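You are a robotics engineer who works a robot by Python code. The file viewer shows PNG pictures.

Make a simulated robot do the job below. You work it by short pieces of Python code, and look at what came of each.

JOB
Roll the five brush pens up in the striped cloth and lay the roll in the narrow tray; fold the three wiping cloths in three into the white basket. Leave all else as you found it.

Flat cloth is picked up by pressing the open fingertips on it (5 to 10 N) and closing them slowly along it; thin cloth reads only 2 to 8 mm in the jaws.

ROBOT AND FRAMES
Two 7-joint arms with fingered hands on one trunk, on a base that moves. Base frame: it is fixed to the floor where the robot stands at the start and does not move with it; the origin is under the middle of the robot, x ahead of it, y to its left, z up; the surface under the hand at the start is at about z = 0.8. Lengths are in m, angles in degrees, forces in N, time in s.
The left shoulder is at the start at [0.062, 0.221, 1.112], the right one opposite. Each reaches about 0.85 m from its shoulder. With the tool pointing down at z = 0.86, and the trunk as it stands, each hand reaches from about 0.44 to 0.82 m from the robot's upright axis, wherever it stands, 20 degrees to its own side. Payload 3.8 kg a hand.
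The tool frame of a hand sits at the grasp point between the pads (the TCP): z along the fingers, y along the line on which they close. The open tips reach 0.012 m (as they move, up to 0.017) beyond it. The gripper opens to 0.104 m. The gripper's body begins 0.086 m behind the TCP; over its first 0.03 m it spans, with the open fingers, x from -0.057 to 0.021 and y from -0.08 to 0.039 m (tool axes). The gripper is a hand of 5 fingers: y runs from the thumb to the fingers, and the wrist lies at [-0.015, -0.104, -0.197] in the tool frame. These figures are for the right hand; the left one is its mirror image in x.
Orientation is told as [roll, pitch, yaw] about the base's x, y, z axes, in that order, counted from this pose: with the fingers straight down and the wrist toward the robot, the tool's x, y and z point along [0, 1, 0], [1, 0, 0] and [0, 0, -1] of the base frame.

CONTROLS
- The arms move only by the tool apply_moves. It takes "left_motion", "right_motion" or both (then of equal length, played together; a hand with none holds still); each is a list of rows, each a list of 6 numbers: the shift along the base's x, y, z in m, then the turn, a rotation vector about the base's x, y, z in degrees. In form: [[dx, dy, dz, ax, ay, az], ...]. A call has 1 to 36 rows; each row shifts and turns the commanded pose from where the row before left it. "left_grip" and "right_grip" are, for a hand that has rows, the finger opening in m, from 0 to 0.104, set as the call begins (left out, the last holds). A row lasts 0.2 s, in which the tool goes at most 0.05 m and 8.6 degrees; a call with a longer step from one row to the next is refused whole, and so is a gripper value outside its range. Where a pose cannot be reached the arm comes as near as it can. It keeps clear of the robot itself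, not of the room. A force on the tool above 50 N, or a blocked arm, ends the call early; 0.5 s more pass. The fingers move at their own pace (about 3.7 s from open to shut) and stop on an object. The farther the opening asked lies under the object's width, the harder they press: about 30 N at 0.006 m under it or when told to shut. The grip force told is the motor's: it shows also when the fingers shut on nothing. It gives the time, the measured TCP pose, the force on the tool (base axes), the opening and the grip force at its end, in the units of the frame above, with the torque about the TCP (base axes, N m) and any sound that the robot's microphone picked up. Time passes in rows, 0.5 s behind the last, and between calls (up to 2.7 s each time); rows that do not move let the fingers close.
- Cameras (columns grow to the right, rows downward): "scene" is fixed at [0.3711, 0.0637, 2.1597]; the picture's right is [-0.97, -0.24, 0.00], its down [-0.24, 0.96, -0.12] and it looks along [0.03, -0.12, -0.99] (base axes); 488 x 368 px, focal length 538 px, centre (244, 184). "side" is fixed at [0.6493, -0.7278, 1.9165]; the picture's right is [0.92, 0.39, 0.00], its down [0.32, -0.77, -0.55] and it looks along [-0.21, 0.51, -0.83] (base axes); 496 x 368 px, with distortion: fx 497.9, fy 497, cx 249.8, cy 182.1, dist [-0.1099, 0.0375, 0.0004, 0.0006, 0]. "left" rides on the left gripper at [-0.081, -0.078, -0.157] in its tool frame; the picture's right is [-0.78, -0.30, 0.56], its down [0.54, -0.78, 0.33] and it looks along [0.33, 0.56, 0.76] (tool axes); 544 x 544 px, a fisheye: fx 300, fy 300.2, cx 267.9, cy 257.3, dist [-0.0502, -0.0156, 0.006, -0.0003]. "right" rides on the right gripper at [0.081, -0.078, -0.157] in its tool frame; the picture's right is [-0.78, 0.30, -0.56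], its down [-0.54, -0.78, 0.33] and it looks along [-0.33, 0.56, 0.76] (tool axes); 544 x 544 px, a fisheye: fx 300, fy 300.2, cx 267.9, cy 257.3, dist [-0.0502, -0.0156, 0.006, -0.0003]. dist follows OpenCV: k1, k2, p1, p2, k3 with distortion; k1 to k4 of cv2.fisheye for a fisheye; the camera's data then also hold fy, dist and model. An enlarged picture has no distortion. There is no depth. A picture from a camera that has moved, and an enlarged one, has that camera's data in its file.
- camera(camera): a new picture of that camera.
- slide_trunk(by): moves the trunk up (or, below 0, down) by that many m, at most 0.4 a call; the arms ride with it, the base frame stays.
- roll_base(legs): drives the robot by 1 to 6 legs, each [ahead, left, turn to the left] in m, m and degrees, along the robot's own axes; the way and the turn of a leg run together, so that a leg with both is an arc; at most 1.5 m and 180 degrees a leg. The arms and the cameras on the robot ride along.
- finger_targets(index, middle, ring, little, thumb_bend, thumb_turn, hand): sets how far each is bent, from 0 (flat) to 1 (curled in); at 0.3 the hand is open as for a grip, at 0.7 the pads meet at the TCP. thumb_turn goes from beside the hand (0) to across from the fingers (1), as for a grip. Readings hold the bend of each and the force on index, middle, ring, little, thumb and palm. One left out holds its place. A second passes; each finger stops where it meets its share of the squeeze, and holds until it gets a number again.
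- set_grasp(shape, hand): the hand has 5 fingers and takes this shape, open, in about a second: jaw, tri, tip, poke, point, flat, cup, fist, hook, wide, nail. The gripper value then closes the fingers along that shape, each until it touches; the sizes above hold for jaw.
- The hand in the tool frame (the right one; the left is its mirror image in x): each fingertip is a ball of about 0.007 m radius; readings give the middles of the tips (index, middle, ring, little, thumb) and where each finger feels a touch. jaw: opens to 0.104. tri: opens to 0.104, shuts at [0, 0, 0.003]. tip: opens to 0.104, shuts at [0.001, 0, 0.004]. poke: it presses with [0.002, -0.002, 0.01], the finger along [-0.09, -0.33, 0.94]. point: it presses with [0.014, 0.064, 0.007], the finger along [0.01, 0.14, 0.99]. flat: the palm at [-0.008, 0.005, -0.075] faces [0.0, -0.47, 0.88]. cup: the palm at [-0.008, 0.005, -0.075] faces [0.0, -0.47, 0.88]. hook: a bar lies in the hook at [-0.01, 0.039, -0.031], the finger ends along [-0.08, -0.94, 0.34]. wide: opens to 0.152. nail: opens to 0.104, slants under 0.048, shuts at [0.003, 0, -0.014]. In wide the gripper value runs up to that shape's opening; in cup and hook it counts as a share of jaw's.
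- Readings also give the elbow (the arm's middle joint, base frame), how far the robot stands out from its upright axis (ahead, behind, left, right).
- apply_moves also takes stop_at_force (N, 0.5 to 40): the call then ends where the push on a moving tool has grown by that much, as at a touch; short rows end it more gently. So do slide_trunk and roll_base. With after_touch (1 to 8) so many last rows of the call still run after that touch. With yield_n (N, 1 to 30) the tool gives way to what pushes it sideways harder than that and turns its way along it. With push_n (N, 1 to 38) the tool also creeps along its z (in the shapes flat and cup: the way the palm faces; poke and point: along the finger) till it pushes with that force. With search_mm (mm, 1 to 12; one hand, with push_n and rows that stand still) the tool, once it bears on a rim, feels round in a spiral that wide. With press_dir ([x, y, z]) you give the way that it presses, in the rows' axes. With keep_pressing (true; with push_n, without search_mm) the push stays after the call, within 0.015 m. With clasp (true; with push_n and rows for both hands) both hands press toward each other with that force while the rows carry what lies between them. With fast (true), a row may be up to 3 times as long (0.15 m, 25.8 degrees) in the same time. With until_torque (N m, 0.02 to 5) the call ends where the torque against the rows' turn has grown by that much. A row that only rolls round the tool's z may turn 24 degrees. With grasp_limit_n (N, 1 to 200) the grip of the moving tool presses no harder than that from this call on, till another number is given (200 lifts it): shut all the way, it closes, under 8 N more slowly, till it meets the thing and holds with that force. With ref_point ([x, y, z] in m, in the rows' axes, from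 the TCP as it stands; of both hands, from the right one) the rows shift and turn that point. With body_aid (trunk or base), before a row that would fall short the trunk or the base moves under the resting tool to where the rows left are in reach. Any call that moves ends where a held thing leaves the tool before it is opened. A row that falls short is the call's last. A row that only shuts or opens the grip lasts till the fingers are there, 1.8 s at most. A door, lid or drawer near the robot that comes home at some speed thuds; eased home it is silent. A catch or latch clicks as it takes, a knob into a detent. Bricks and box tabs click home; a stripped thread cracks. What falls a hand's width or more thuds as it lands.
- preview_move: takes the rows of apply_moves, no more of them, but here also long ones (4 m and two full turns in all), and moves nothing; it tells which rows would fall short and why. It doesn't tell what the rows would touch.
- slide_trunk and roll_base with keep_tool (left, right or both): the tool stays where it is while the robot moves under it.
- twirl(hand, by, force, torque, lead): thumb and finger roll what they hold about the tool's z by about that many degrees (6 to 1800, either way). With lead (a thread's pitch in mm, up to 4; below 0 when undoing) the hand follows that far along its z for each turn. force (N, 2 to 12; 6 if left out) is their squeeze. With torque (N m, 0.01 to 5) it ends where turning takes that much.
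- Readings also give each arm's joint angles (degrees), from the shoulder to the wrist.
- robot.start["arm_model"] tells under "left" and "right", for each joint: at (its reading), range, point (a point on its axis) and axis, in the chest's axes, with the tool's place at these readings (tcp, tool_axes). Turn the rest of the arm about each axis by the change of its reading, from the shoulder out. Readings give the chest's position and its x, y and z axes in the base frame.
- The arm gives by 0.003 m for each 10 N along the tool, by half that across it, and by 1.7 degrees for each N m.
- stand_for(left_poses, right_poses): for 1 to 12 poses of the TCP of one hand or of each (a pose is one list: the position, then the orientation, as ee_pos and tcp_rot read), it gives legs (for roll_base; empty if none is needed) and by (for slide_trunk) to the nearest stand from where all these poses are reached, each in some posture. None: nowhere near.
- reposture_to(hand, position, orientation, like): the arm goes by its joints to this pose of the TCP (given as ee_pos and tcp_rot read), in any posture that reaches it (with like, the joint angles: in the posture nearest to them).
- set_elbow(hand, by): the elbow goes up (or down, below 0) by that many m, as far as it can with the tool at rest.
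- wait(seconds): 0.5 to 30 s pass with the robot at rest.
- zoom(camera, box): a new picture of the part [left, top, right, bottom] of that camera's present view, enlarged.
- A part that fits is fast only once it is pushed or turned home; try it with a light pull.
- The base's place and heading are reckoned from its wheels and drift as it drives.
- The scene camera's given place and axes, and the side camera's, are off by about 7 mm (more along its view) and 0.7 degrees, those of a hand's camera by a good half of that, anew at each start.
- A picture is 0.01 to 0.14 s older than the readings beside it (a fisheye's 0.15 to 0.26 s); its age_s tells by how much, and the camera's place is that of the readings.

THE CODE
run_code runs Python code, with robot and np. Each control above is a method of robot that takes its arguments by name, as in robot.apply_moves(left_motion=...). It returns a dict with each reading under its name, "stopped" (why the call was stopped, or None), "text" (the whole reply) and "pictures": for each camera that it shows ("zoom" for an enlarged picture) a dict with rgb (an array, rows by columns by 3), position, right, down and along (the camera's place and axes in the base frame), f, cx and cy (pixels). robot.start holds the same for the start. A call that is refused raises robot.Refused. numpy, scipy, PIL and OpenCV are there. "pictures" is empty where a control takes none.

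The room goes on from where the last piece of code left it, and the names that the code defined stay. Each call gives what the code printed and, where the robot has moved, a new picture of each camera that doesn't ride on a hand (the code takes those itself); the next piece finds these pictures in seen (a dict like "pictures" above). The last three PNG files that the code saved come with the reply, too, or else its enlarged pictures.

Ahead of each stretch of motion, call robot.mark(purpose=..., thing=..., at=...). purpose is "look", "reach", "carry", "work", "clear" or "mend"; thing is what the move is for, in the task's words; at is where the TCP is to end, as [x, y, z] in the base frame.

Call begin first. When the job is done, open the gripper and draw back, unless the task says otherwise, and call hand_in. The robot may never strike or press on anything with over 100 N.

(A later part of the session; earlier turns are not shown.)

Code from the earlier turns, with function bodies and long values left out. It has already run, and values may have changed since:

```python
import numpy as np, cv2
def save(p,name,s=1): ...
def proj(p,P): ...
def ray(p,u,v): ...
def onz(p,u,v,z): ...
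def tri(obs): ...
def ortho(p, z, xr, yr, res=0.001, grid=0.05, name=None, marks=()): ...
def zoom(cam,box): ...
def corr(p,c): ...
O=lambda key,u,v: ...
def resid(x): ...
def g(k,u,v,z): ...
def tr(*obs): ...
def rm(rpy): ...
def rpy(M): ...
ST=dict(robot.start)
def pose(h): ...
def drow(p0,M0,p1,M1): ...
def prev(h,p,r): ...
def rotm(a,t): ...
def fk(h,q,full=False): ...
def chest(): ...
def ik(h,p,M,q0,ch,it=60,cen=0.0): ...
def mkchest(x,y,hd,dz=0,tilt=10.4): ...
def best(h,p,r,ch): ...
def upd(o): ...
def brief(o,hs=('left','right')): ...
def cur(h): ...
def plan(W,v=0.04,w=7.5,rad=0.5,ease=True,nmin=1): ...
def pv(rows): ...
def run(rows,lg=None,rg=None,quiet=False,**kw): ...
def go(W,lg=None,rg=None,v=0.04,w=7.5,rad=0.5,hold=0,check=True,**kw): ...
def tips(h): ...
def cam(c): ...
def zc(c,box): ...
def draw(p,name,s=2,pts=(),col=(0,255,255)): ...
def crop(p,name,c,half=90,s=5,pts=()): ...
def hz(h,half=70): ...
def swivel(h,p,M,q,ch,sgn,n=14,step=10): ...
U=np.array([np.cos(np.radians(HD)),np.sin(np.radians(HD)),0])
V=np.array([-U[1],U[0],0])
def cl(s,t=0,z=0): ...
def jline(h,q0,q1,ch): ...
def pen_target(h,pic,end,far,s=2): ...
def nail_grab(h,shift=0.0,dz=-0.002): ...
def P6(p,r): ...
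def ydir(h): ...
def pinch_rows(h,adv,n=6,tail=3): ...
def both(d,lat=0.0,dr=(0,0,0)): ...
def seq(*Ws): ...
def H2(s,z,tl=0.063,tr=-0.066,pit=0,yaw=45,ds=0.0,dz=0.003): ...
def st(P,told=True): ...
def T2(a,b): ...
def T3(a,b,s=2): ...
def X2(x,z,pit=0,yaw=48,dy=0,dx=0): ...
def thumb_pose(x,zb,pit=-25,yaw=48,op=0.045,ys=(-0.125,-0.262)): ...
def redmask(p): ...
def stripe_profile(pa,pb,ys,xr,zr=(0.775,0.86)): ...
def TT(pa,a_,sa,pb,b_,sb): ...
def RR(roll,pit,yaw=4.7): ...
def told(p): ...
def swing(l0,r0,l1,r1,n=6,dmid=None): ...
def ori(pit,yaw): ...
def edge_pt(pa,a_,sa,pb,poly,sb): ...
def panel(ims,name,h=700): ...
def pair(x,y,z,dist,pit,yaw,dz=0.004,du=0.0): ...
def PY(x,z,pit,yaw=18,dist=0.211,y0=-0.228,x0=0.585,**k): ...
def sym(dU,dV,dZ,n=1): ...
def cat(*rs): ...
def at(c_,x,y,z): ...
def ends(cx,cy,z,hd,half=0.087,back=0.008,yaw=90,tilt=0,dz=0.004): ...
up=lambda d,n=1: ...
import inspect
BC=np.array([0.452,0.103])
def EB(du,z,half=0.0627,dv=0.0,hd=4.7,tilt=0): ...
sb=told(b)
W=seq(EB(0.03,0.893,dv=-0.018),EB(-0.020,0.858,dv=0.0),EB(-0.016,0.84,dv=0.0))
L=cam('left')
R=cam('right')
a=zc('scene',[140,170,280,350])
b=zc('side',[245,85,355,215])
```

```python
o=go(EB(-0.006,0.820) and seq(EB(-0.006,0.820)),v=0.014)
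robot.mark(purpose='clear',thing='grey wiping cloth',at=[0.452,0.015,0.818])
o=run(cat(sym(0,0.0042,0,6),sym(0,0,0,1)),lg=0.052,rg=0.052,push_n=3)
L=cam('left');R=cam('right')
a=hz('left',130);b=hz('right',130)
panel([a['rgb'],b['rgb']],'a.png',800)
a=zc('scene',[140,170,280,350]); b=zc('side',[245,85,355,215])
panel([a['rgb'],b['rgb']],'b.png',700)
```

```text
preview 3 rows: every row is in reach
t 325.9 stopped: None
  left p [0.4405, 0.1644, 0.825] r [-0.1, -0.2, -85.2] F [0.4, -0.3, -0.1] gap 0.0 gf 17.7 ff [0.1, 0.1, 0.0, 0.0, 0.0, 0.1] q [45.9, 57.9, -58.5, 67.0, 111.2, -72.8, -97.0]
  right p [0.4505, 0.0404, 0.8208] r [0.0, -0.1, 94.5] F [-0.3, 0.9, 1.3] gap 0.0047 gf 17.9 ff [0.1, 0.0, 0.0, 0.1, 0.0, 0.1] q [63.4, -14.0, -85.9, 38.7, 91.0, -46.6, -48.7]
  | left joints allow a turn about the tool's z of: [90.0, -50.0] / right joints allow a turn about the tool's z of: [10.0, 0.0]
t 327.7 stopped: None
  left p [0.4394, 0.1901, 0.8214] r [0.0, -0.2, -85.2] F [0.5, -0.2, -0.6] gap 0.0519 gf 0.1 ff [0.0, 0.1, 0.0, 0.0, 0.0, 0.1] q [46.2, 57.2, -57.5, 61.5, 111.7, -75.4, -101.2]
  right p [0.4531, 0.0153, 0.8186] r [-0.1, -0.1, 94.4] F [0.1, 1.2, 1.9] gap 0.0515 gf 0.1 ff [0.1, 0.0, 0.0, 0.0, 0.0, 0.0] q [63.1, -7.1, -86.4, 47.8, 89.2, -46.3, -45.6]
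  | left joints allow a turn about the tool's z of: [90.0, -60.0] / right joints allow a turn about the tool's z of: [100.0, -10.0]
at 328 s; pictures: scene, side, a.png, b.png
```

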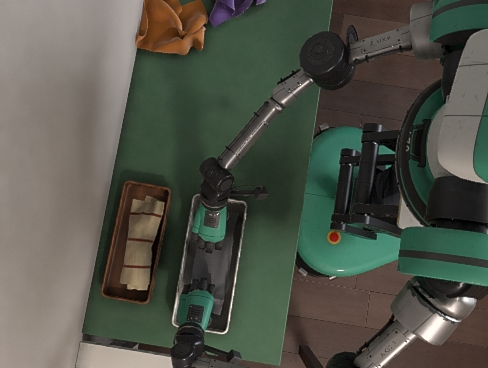

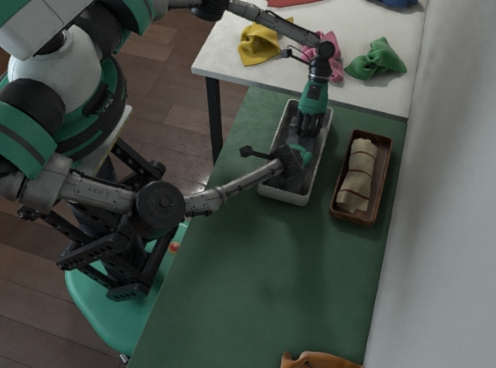

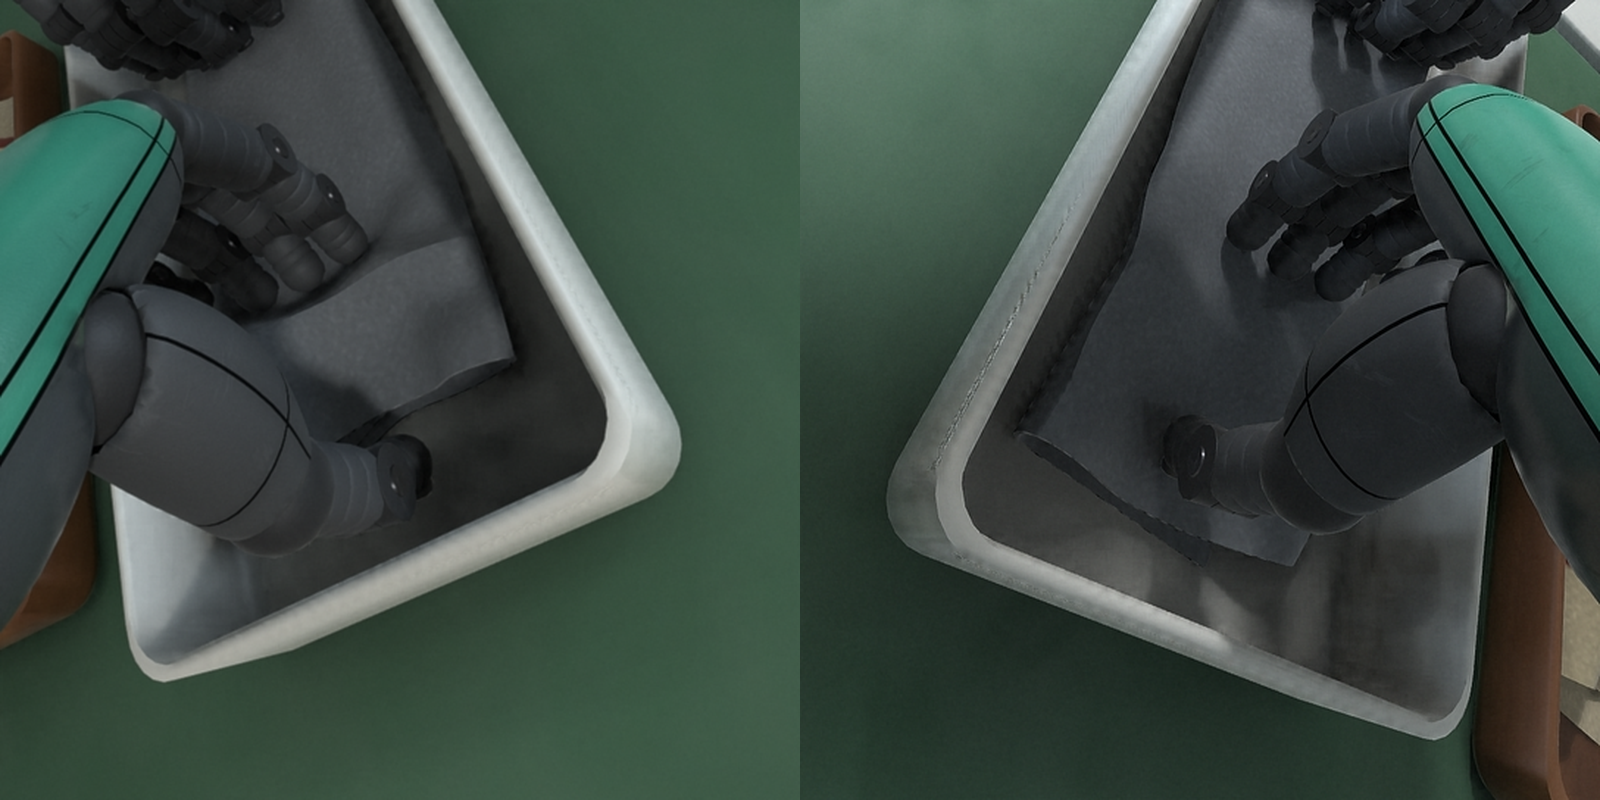

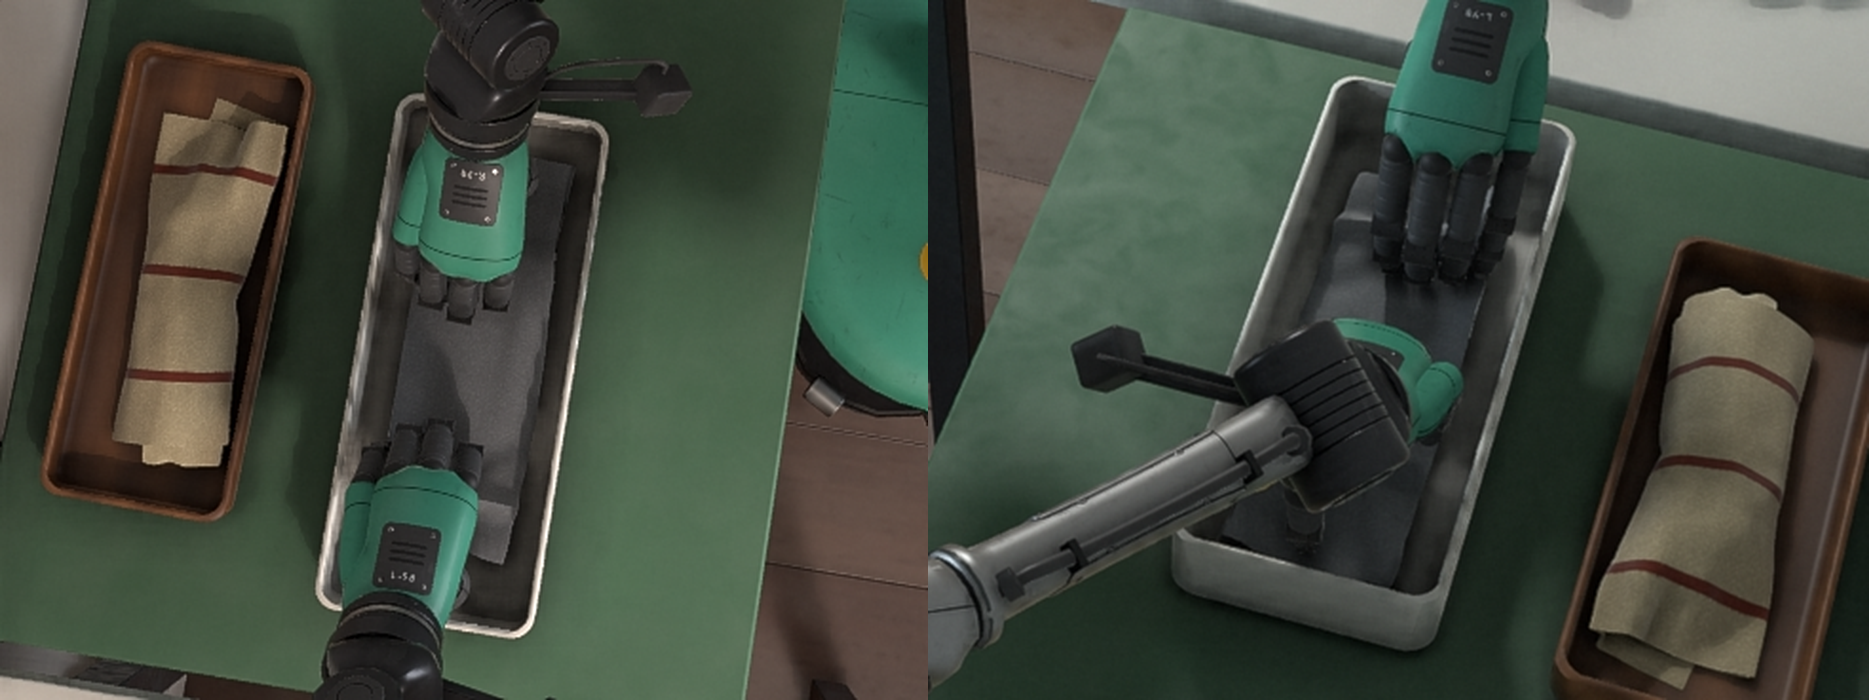

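```python
S1=zc('scene',[128,0,214,65]); S2=zc('scene',[196,0,282,65]); S3=zc('side',[270,300,370,368])
draw(told(S1),'a.png',3); draw(told(S2),'b.png',3); draw(told(S3),'c.png',2)
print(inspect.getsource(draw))
import os; print(sorted(os.listdir('.'))[-30:])
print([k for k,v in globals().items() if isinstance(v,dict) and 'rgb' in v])
```

```text
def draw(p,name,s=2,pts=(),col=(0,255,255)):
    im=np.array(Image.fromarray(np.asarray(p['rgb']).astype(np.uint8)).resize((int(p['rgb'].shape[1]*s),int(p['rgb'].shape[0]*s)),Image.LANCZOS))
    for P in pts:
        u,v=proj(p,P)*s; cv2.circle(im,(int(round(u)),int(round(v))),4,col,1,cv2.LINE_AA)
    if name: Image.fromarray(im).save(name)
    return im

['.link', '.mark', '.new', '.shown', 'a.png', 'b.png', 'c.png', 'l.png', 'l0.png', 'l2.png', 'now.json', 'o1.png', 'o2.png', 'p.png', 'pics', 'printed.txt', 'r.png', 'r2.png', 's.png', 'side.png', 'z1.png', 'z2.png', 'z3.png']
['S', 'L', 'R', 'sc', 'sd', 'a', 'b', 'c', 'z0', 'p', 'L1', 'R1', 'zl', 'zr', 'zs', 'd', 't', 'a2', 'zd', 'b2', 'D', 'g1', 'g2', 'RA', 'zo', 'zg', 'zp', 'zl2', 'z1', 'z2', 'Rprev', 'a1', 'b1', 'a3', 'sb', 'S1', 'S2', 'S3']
at 328 s; pictures: a.png, b.png, c.png
```

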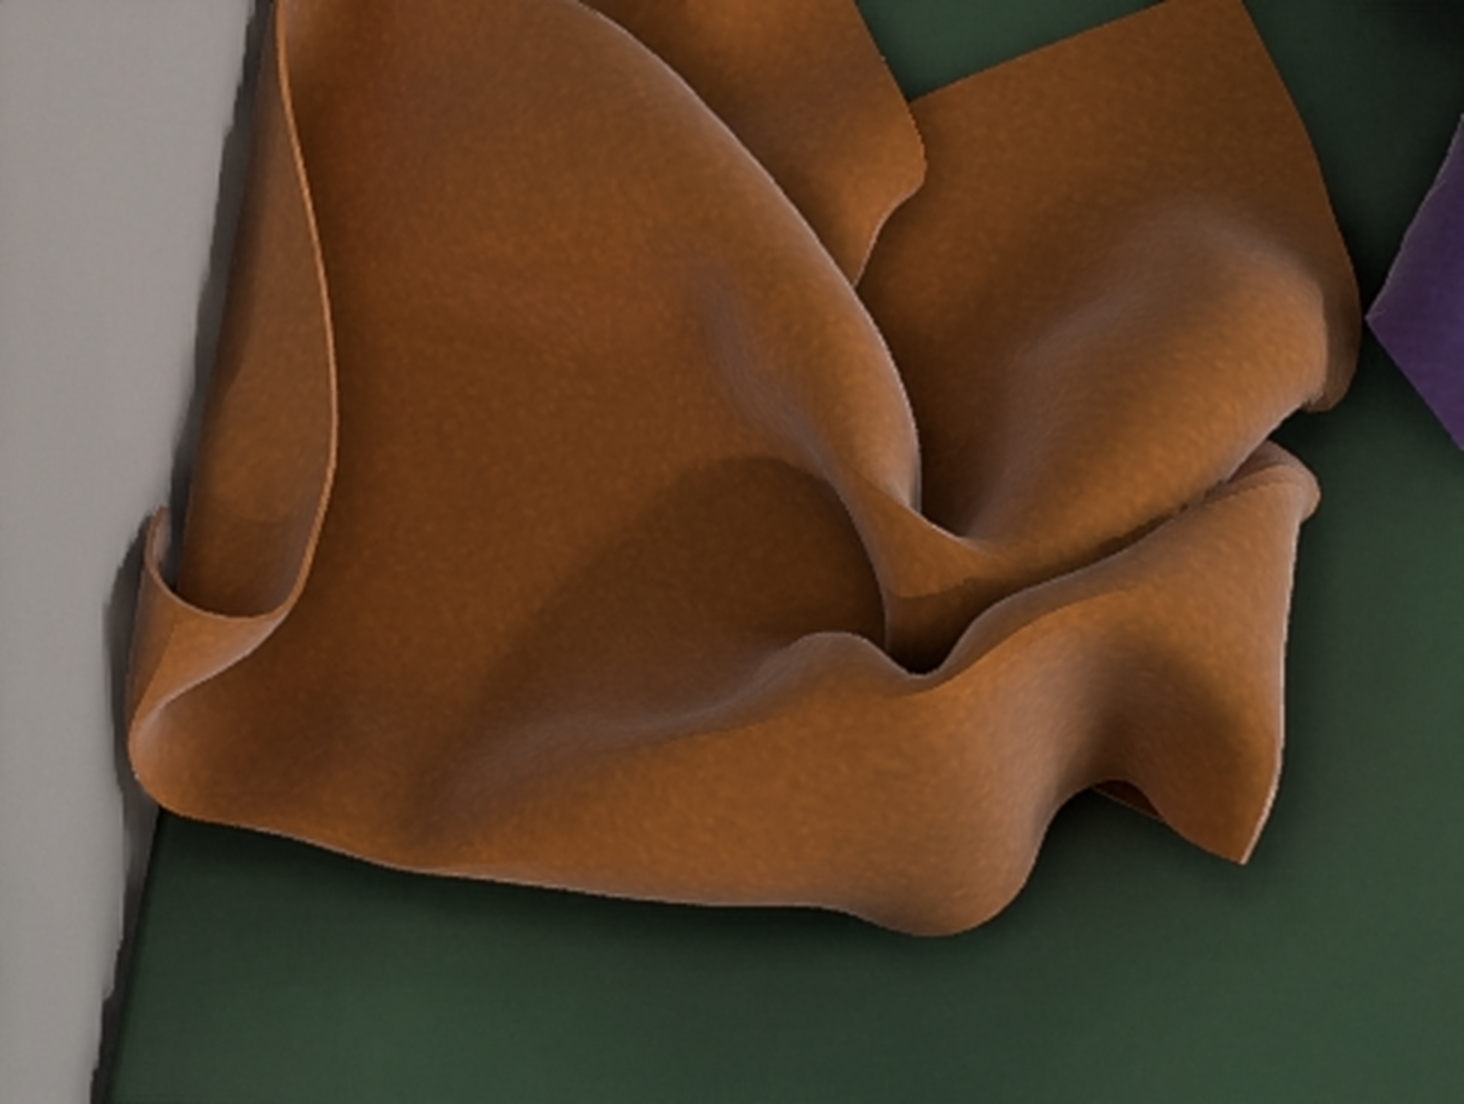

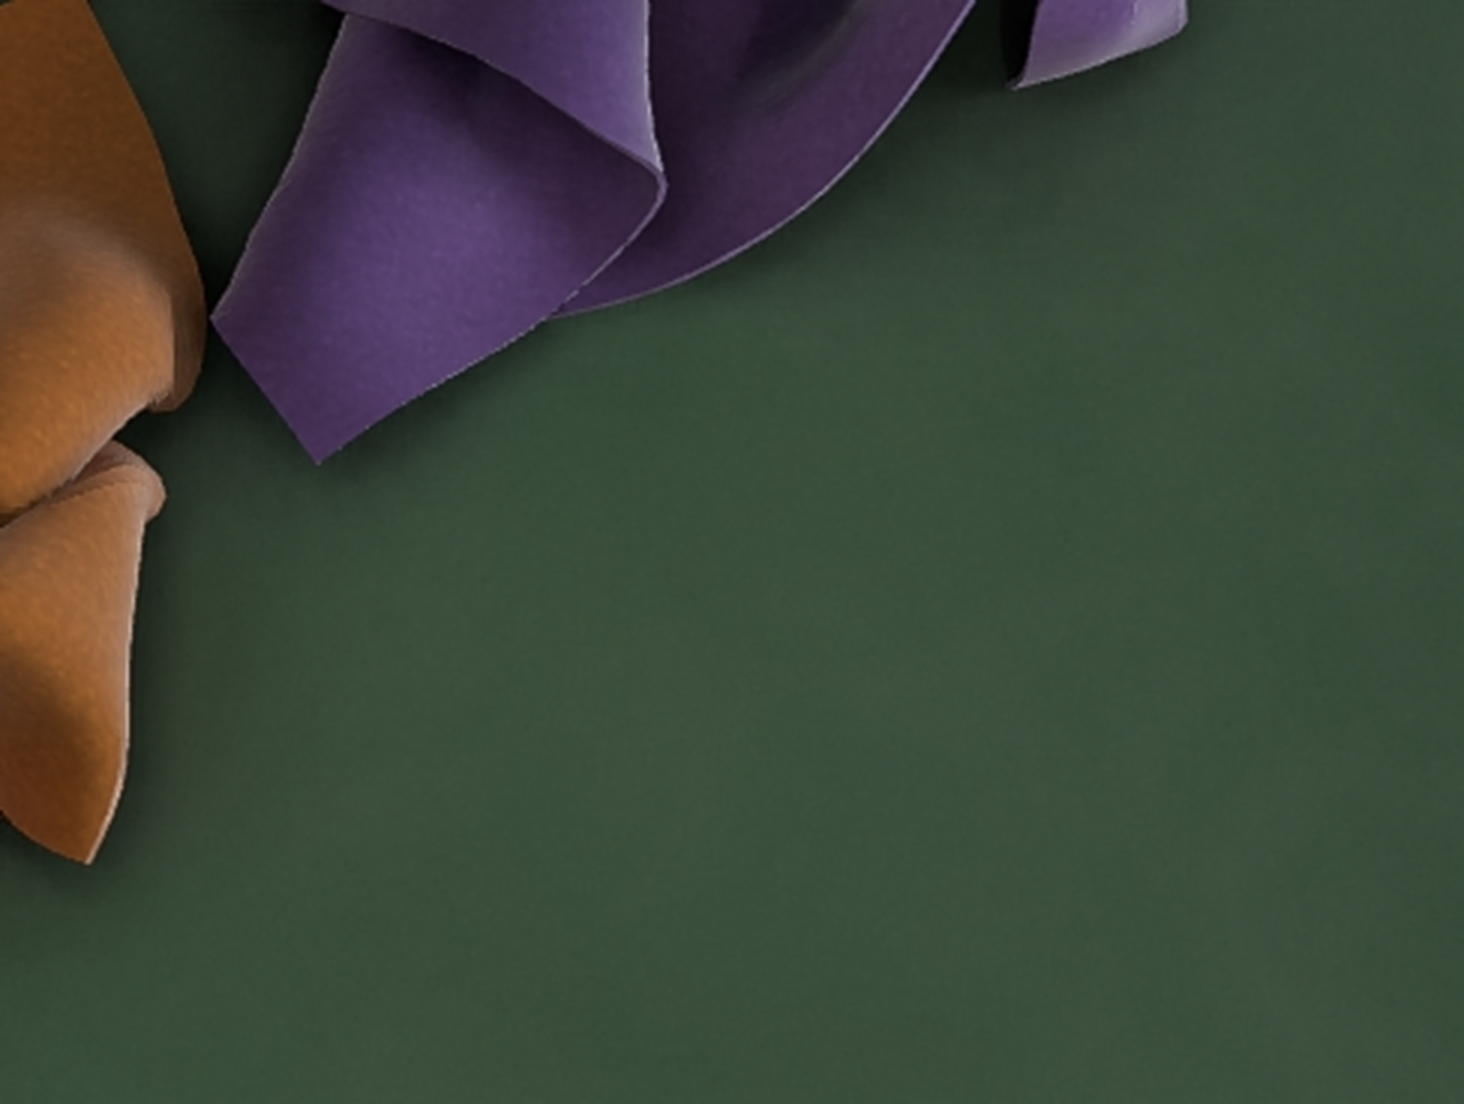

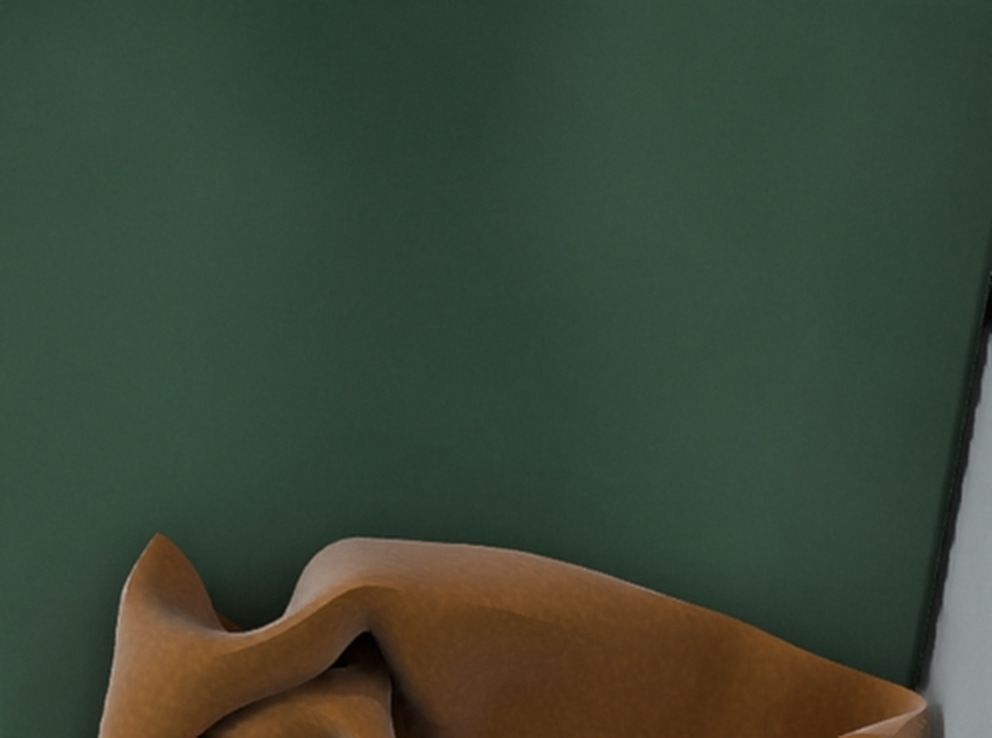

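```python
l0,r0=cur('left'),cur('right')
robot.mark(purpose='clear',thing='grey wiping cloth',at=[0.453,0.015,0.90])
W={'left':[at(l0,l0[0],l0[1],0.93),np.r_[0.46,0.02,0.99,0,0,-80],np.r_[0.47,-0.22,1.0,0,0,-70]],
   'right':[at(r0,r0[0],r0[1],0.93),np.r_[0.47,-0.25,0.99,0,0,55],np.r_[0.50,-0.57,0.97,0,0,5]]}
rows,_=plan(W,0.045,8.0)
print(pv(rows))
run({h:rows[h][:3] for h in rows},quiet=True) if False else None
robot.mark(purpose='reach',thing='purple wiping cloth',at=[0.50,-0.57,0.97])
o=run(rows)
L1=cam('left');R1=cam('right')
draw(R1,'a.png',2); draw(L1,'b.png',2)
a=zc('scene',[160,180,260,340]); b=zc('side',[245,85,345,215])
panel([a['rgb'],b['rgb']],'c.png',700)
```

```text
preview 17 rows: every row is in reach
True
t 331.5 stopped: None
  left p [0.4702, -0.2204, 0.9995] r [0.0, 0.2, -70.0] F [0.4, 0.0, -0.7] gap 0.0519 gf 0.1 ff [0.0, 0.1, 0.0, 0.0, 0.0, 0.1] q [66.2, 30.4, -67.3, 100.7, 76.1, -65.7, -12.1]
  right p [0.5002, -0.5708, 0.9692] r [0.2, -0.1, 5.4] F [0.4, 0.3, 0.2] gap 0.0515 gf 0.0 ff [0.0, 0.0, 0.0, 0.0, 0.0, 0.1] q [67.6, 91.8, -79.4, 116.4, 63.0, -44.0, 35.8]
  | left joints allow a turn about the tool's z of: [150.0, -180.0] / right joints allow a turn about the tool's z of: [140.0, -190.0]
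at 331 s; pictures: scene, side, a.png, b.png, c.png
```

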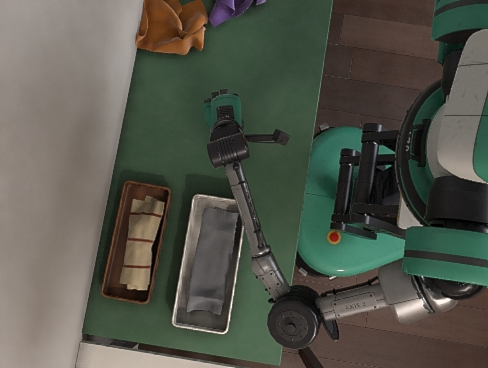

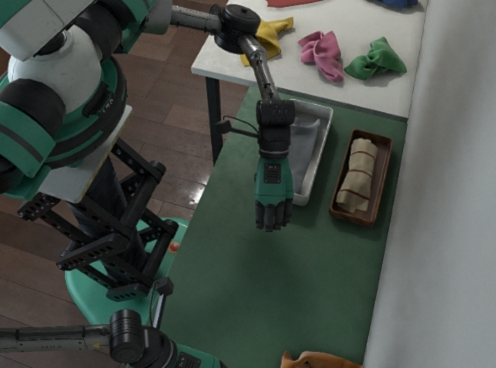

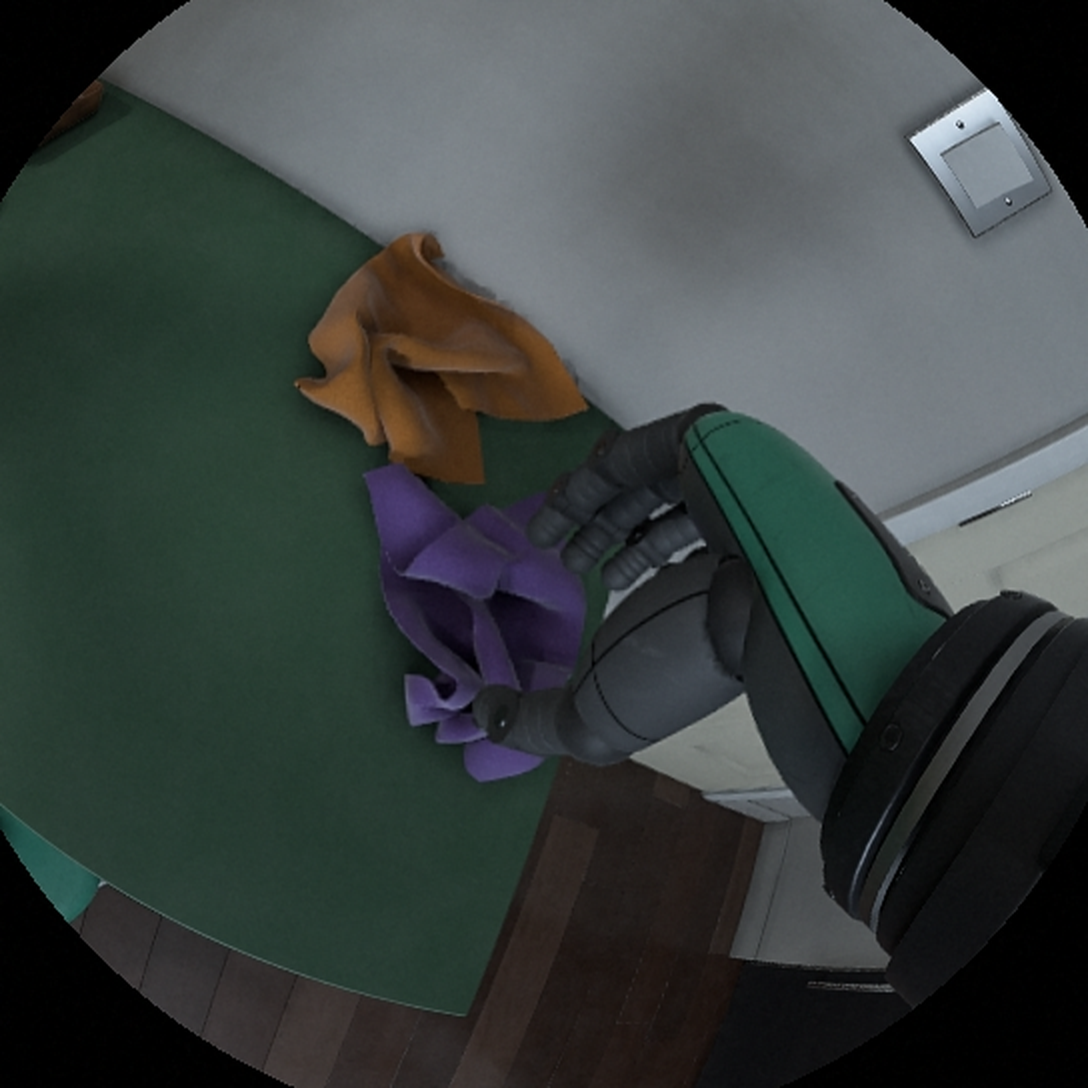

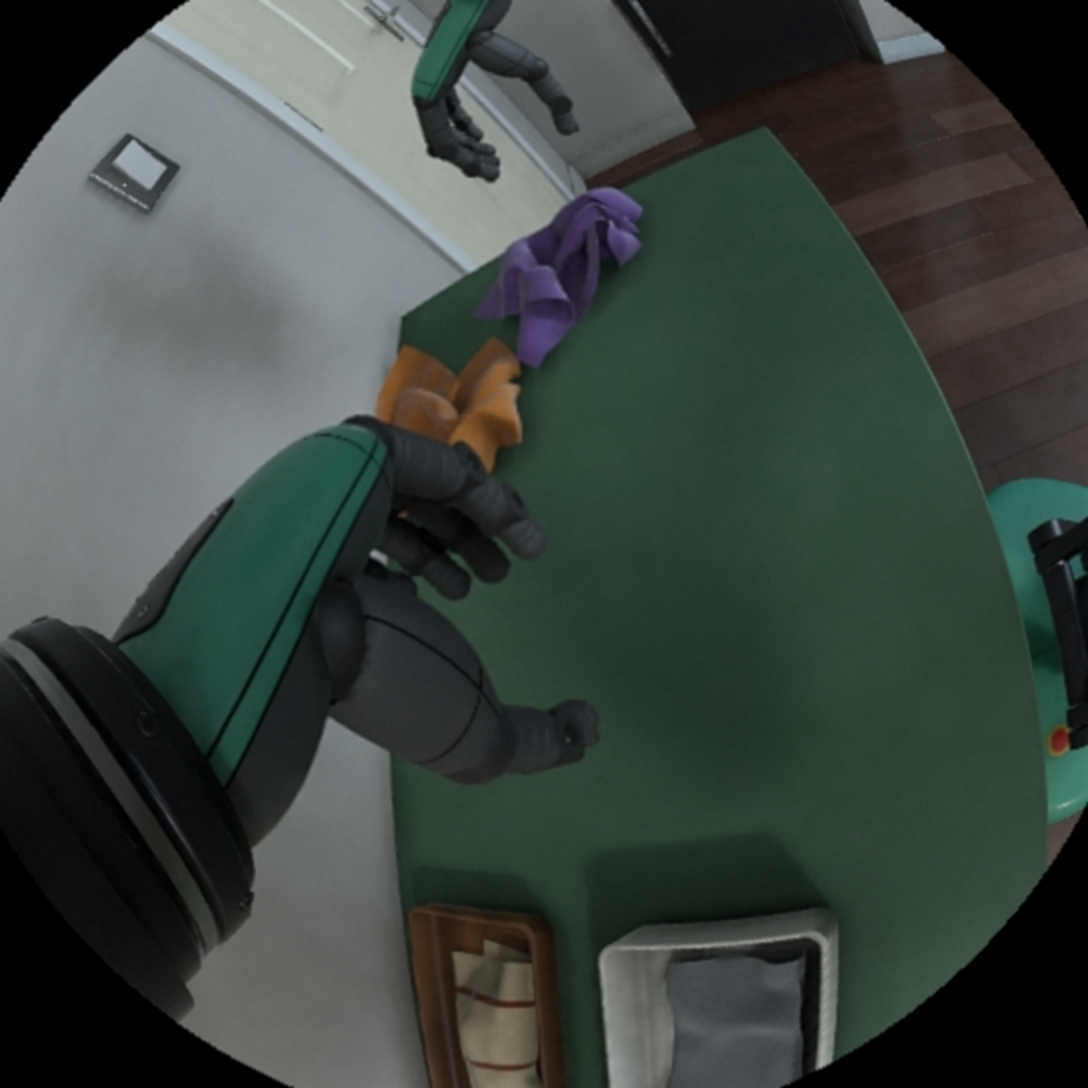

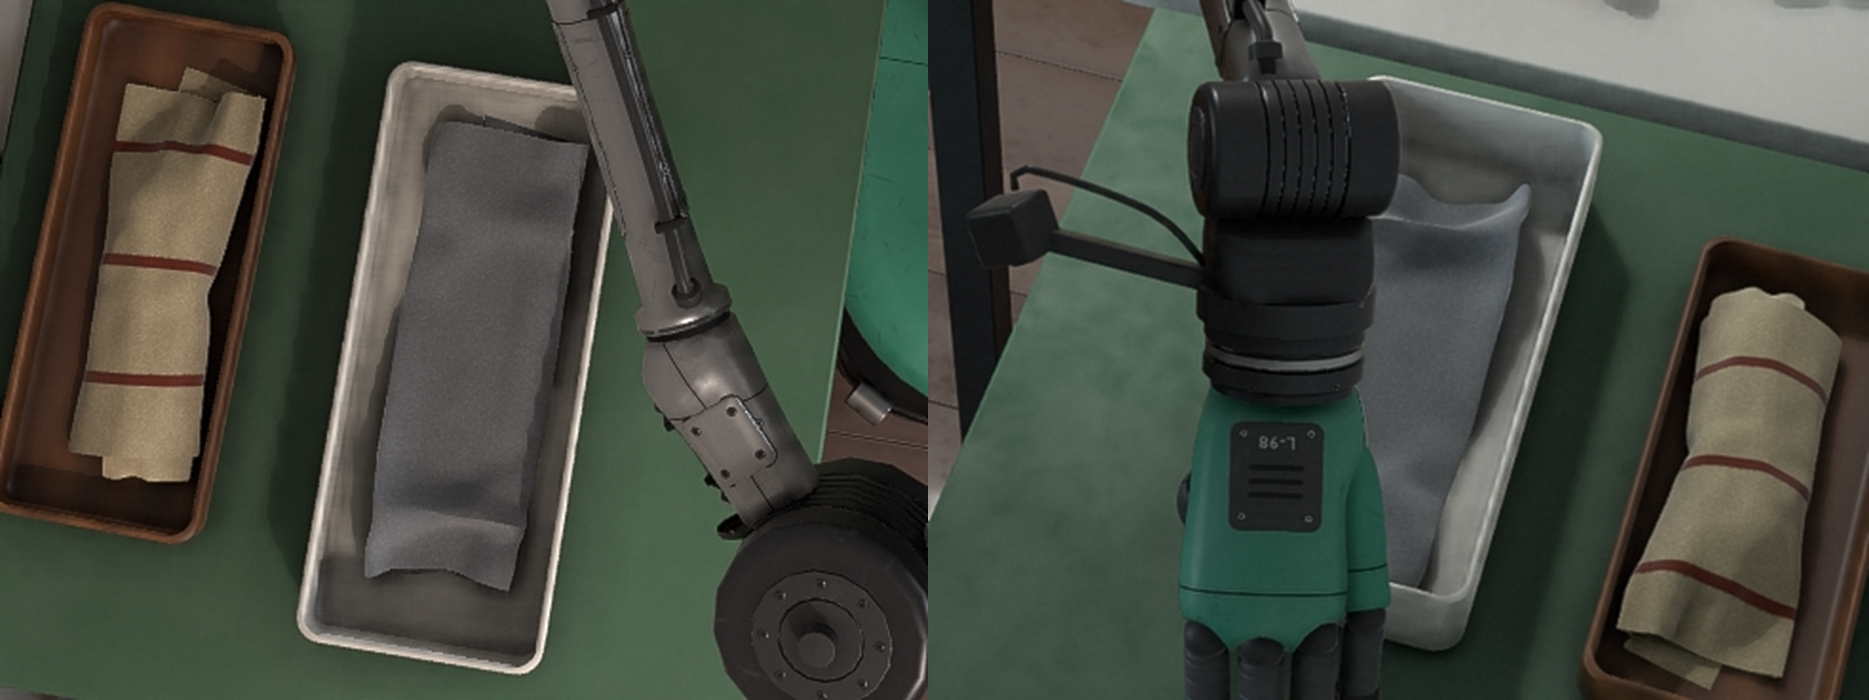

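```python
zR=zoom('right',[160,215,340,395]); zL=zoom('left',[222,78,338,194])
draw(zR,'a.png',2); draw(zL,'b.png',2)
```

```text
at 331 s; pictures: a.png, b.png
```

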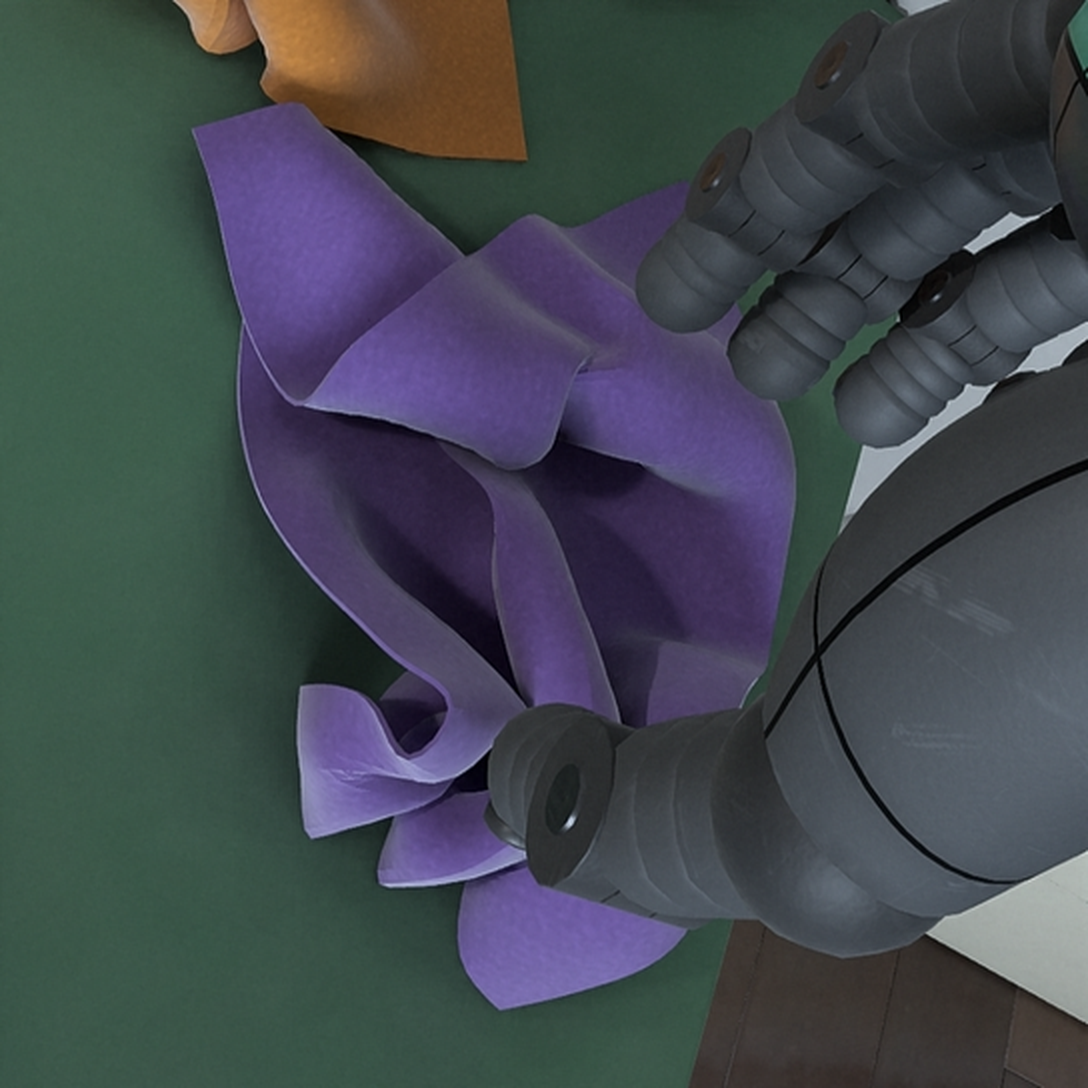

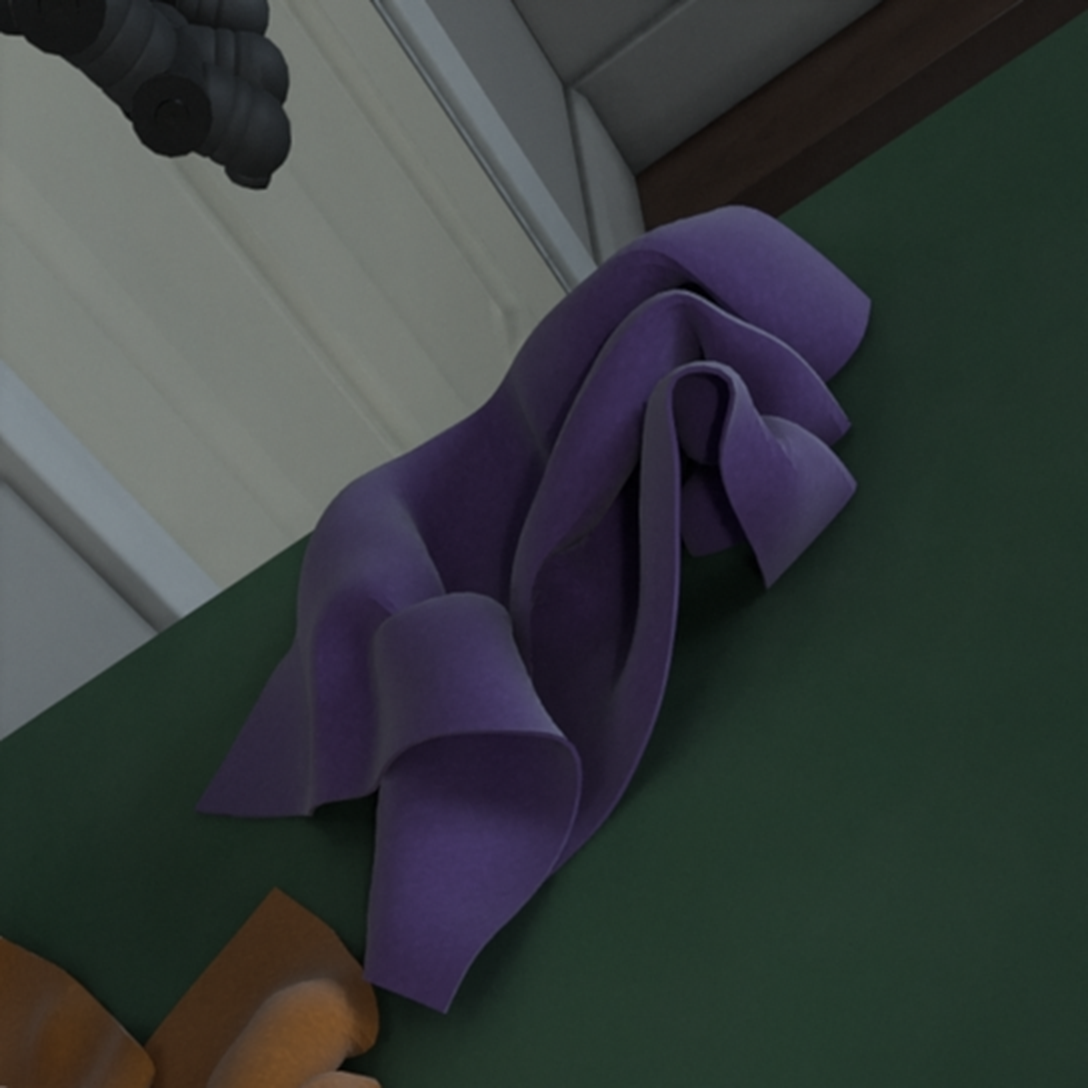

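```python
def TZ(a,b): 
    X,e=TT(zR,a,2,zL,b,2); return X.round(4),e
for nm,a_,b_ in [('A',(193,130),(446,1013)),('Afold',(302,104),(367,980)),('C',(300,686),(767,588)),('Cfold',(310,838),(857,487)),('looptop',(420,757),(708,372)),('2nd',(378,882),(850,428)),('3rd',(500,1010),(871,300)),('Aloop',(302,404),(578,765))]:
    print(nm,TZ(a_,b_))
sp=told(S2)
print(TT(zR,(300,686),2,sp,(1013,88),3),TT(zR,(310,838),2,sp,(1186,30),3), TT(zR,(193,130),2,sp,(318,463),3))
print('B',onz(zL,197/2,810/2,0.803))
```

```text
A (array([ 0.6005, -0.5034,  0.8029]), 0.0031)
Afold (array([ 0.6202, -0.5188,  0.8083]), 0.0033)
C (array([ 0.5113, -0.5908,  0.7973]), 0.0036)
Cfold (array([ 0.4871, -0.6091,  0.7958]), 0.0036)
looptop (array([ 0.4989, -0.6034,  0.8467]), 0.002)
2nd (array([ 0.4863, -0.626 ,  0.798 ]), 0.0036)
3rd (array([ 0.4773, -0.6636,  0.7979]), 0.0038)
Aloop (array([ 0.5604, -0.5574,  0.8048]), 0.0034)
(array([ 0.5066, -0.5826,  0.8133]), 0.0047) (array([ 0.4835, -0.6001,  0.8104]), 0.0052) (array([ 0.5977, -0.4999,  0.8068]), 0.0048)
B [ 0.6782 -0.6076  0.803 ]
at 331 s; pictures: none, as the robot has not moved
```

```python
for px in [(197,810),(250,816),(310,815),(250,728),(298,650)]:
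    print(px,onz(zL,px[0]/2,px[1]/2,0.803).round(4))
zO=zoom('right',[135,105,305,275]); zOl=zoom('left',[175,155,275,255])
draw(zO,'a.png',2); draw(zOl,'b.png',2)
print(ST['chest position'] if 'chest position' in ST else [k for k in ST if 'chest' in k])
```

```text
(197, 810) [ 0.6782 -0.6076  0.803 ]
(250, 816) [ 0.6591 -0.5954  0.803 ]
(310, 815) [ 0.6386 -0.585   0.803 ]
(250, 728) [ 0.66   -0.6274  0.803 ]
(298, 650) [ 0.6436 -0.6466  0.803 ]
[0.0046, -0.2232, 1.2509]
at 331 s; pictures: a.png, b.png
```

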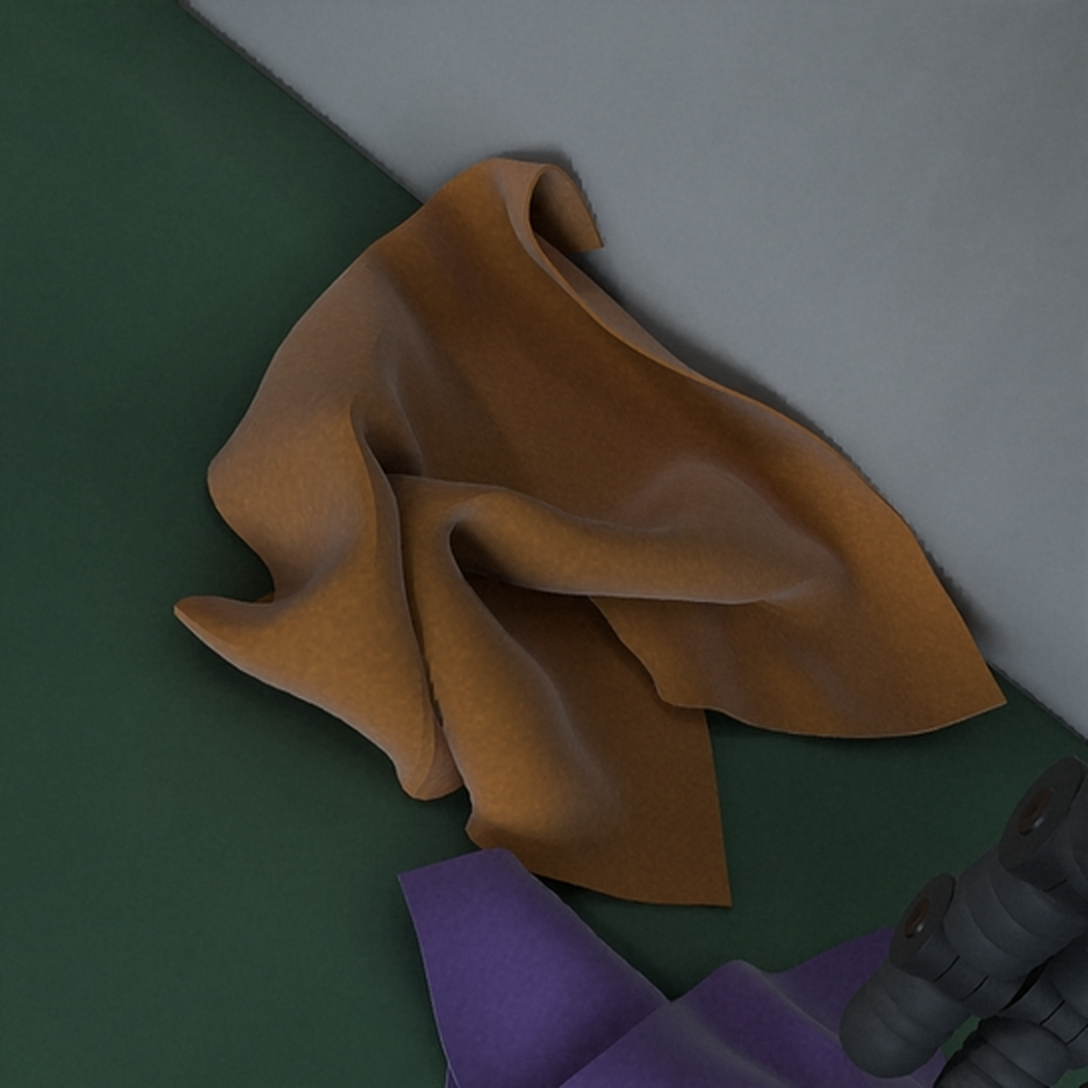

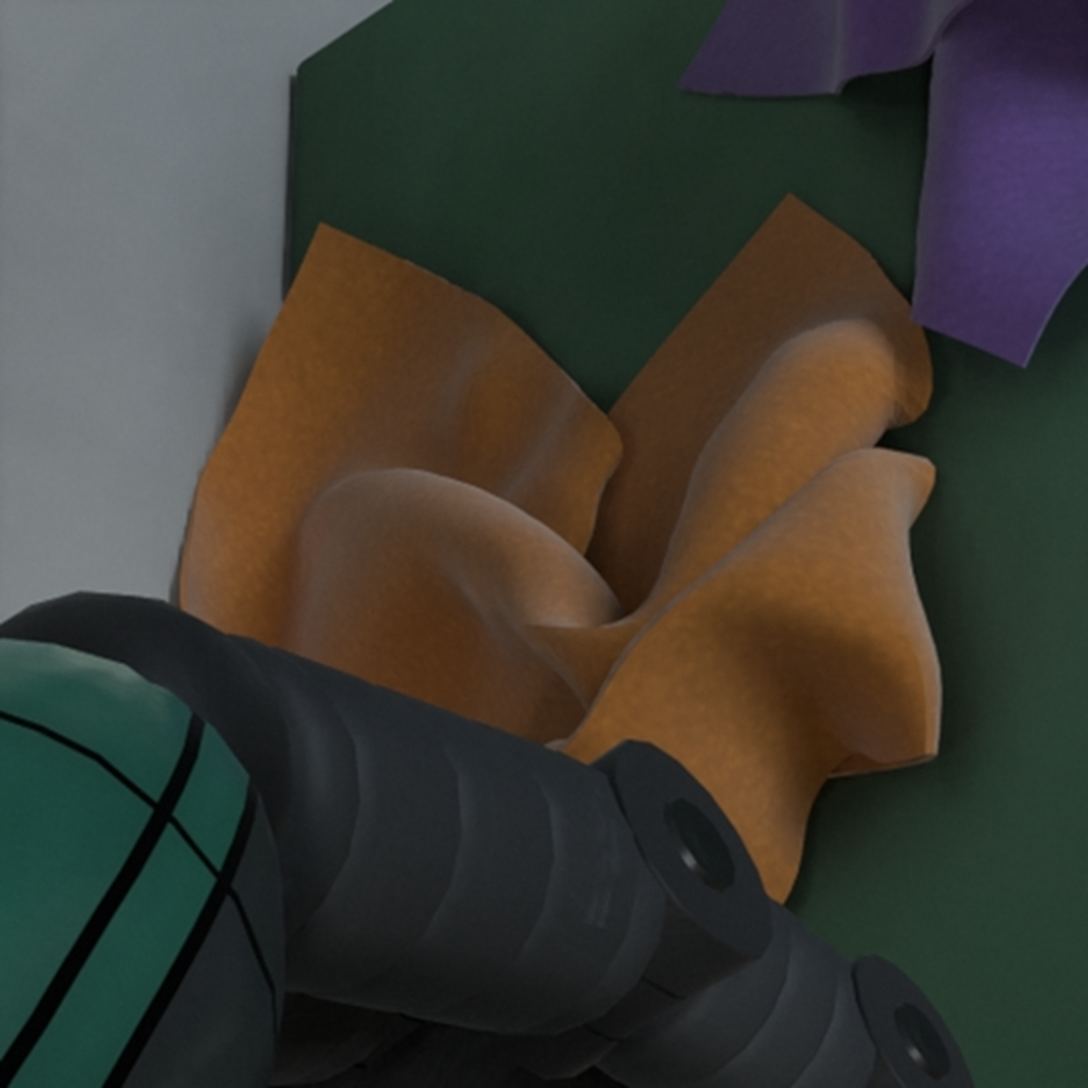

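```python
hdv=lambda a:np.array([np.cos(np.radians(a)),np.sin(np.radians(a)),0])
Bp=np.array([0.678,-0.608,0.803])
tg=Bp-0.030*hdv(54)+0.028*hdv(144)
robot.mark(purpose='reach',thing='purple wiping cloth',at=[tg[0],tg[1],0.807])
o=go({'right':[np.r_[tg[0]-0.02,tg[1]+0.005,0.93,0,0,45],np.r_[tg[0],tg[1],0.868,0,0,54]]},rg=0.037)
R1=cam('right'); zR2=hz('right',90); zL2=zoom('left',[222,110,302,190])
draw(zR2,'a.png',2,pts=[Bp]+list(tips('right'))); draw(zL2,'b.png',2,pts=[Bp]+list(tips('right')))
print(tips('right'))
```

```text
preview 8 rows: every row is in reach
t 333.5 stopped: None
  right p [0.6368, -0.6147, 0.8679] r [0.2, 0.2, 53.8] F [0.2, 0.2, 0.4] gap 0.0374 gf 0.1 ff [0.0, 0.0, 0.0, 0.1, 0.0, 0.0] q [68.2, 43.0, -73.0, 25.3, 120.8, -64.4, -82.5]
  | right joints allow a turn about the tool's z of: [40.0, 0.0]
[[ 0.6473 -0.5905  0.8643]
 [ 0.6607 -0.5998  0.8642]
 [ 0.6746 -0.6105  0.867 ]
 [ 0.6877 -0.6175  0.8796]
 [ 0.6206 -0.6363  0.8642]]
at 333 s; pictures: scene, side, a.png, b.png
```

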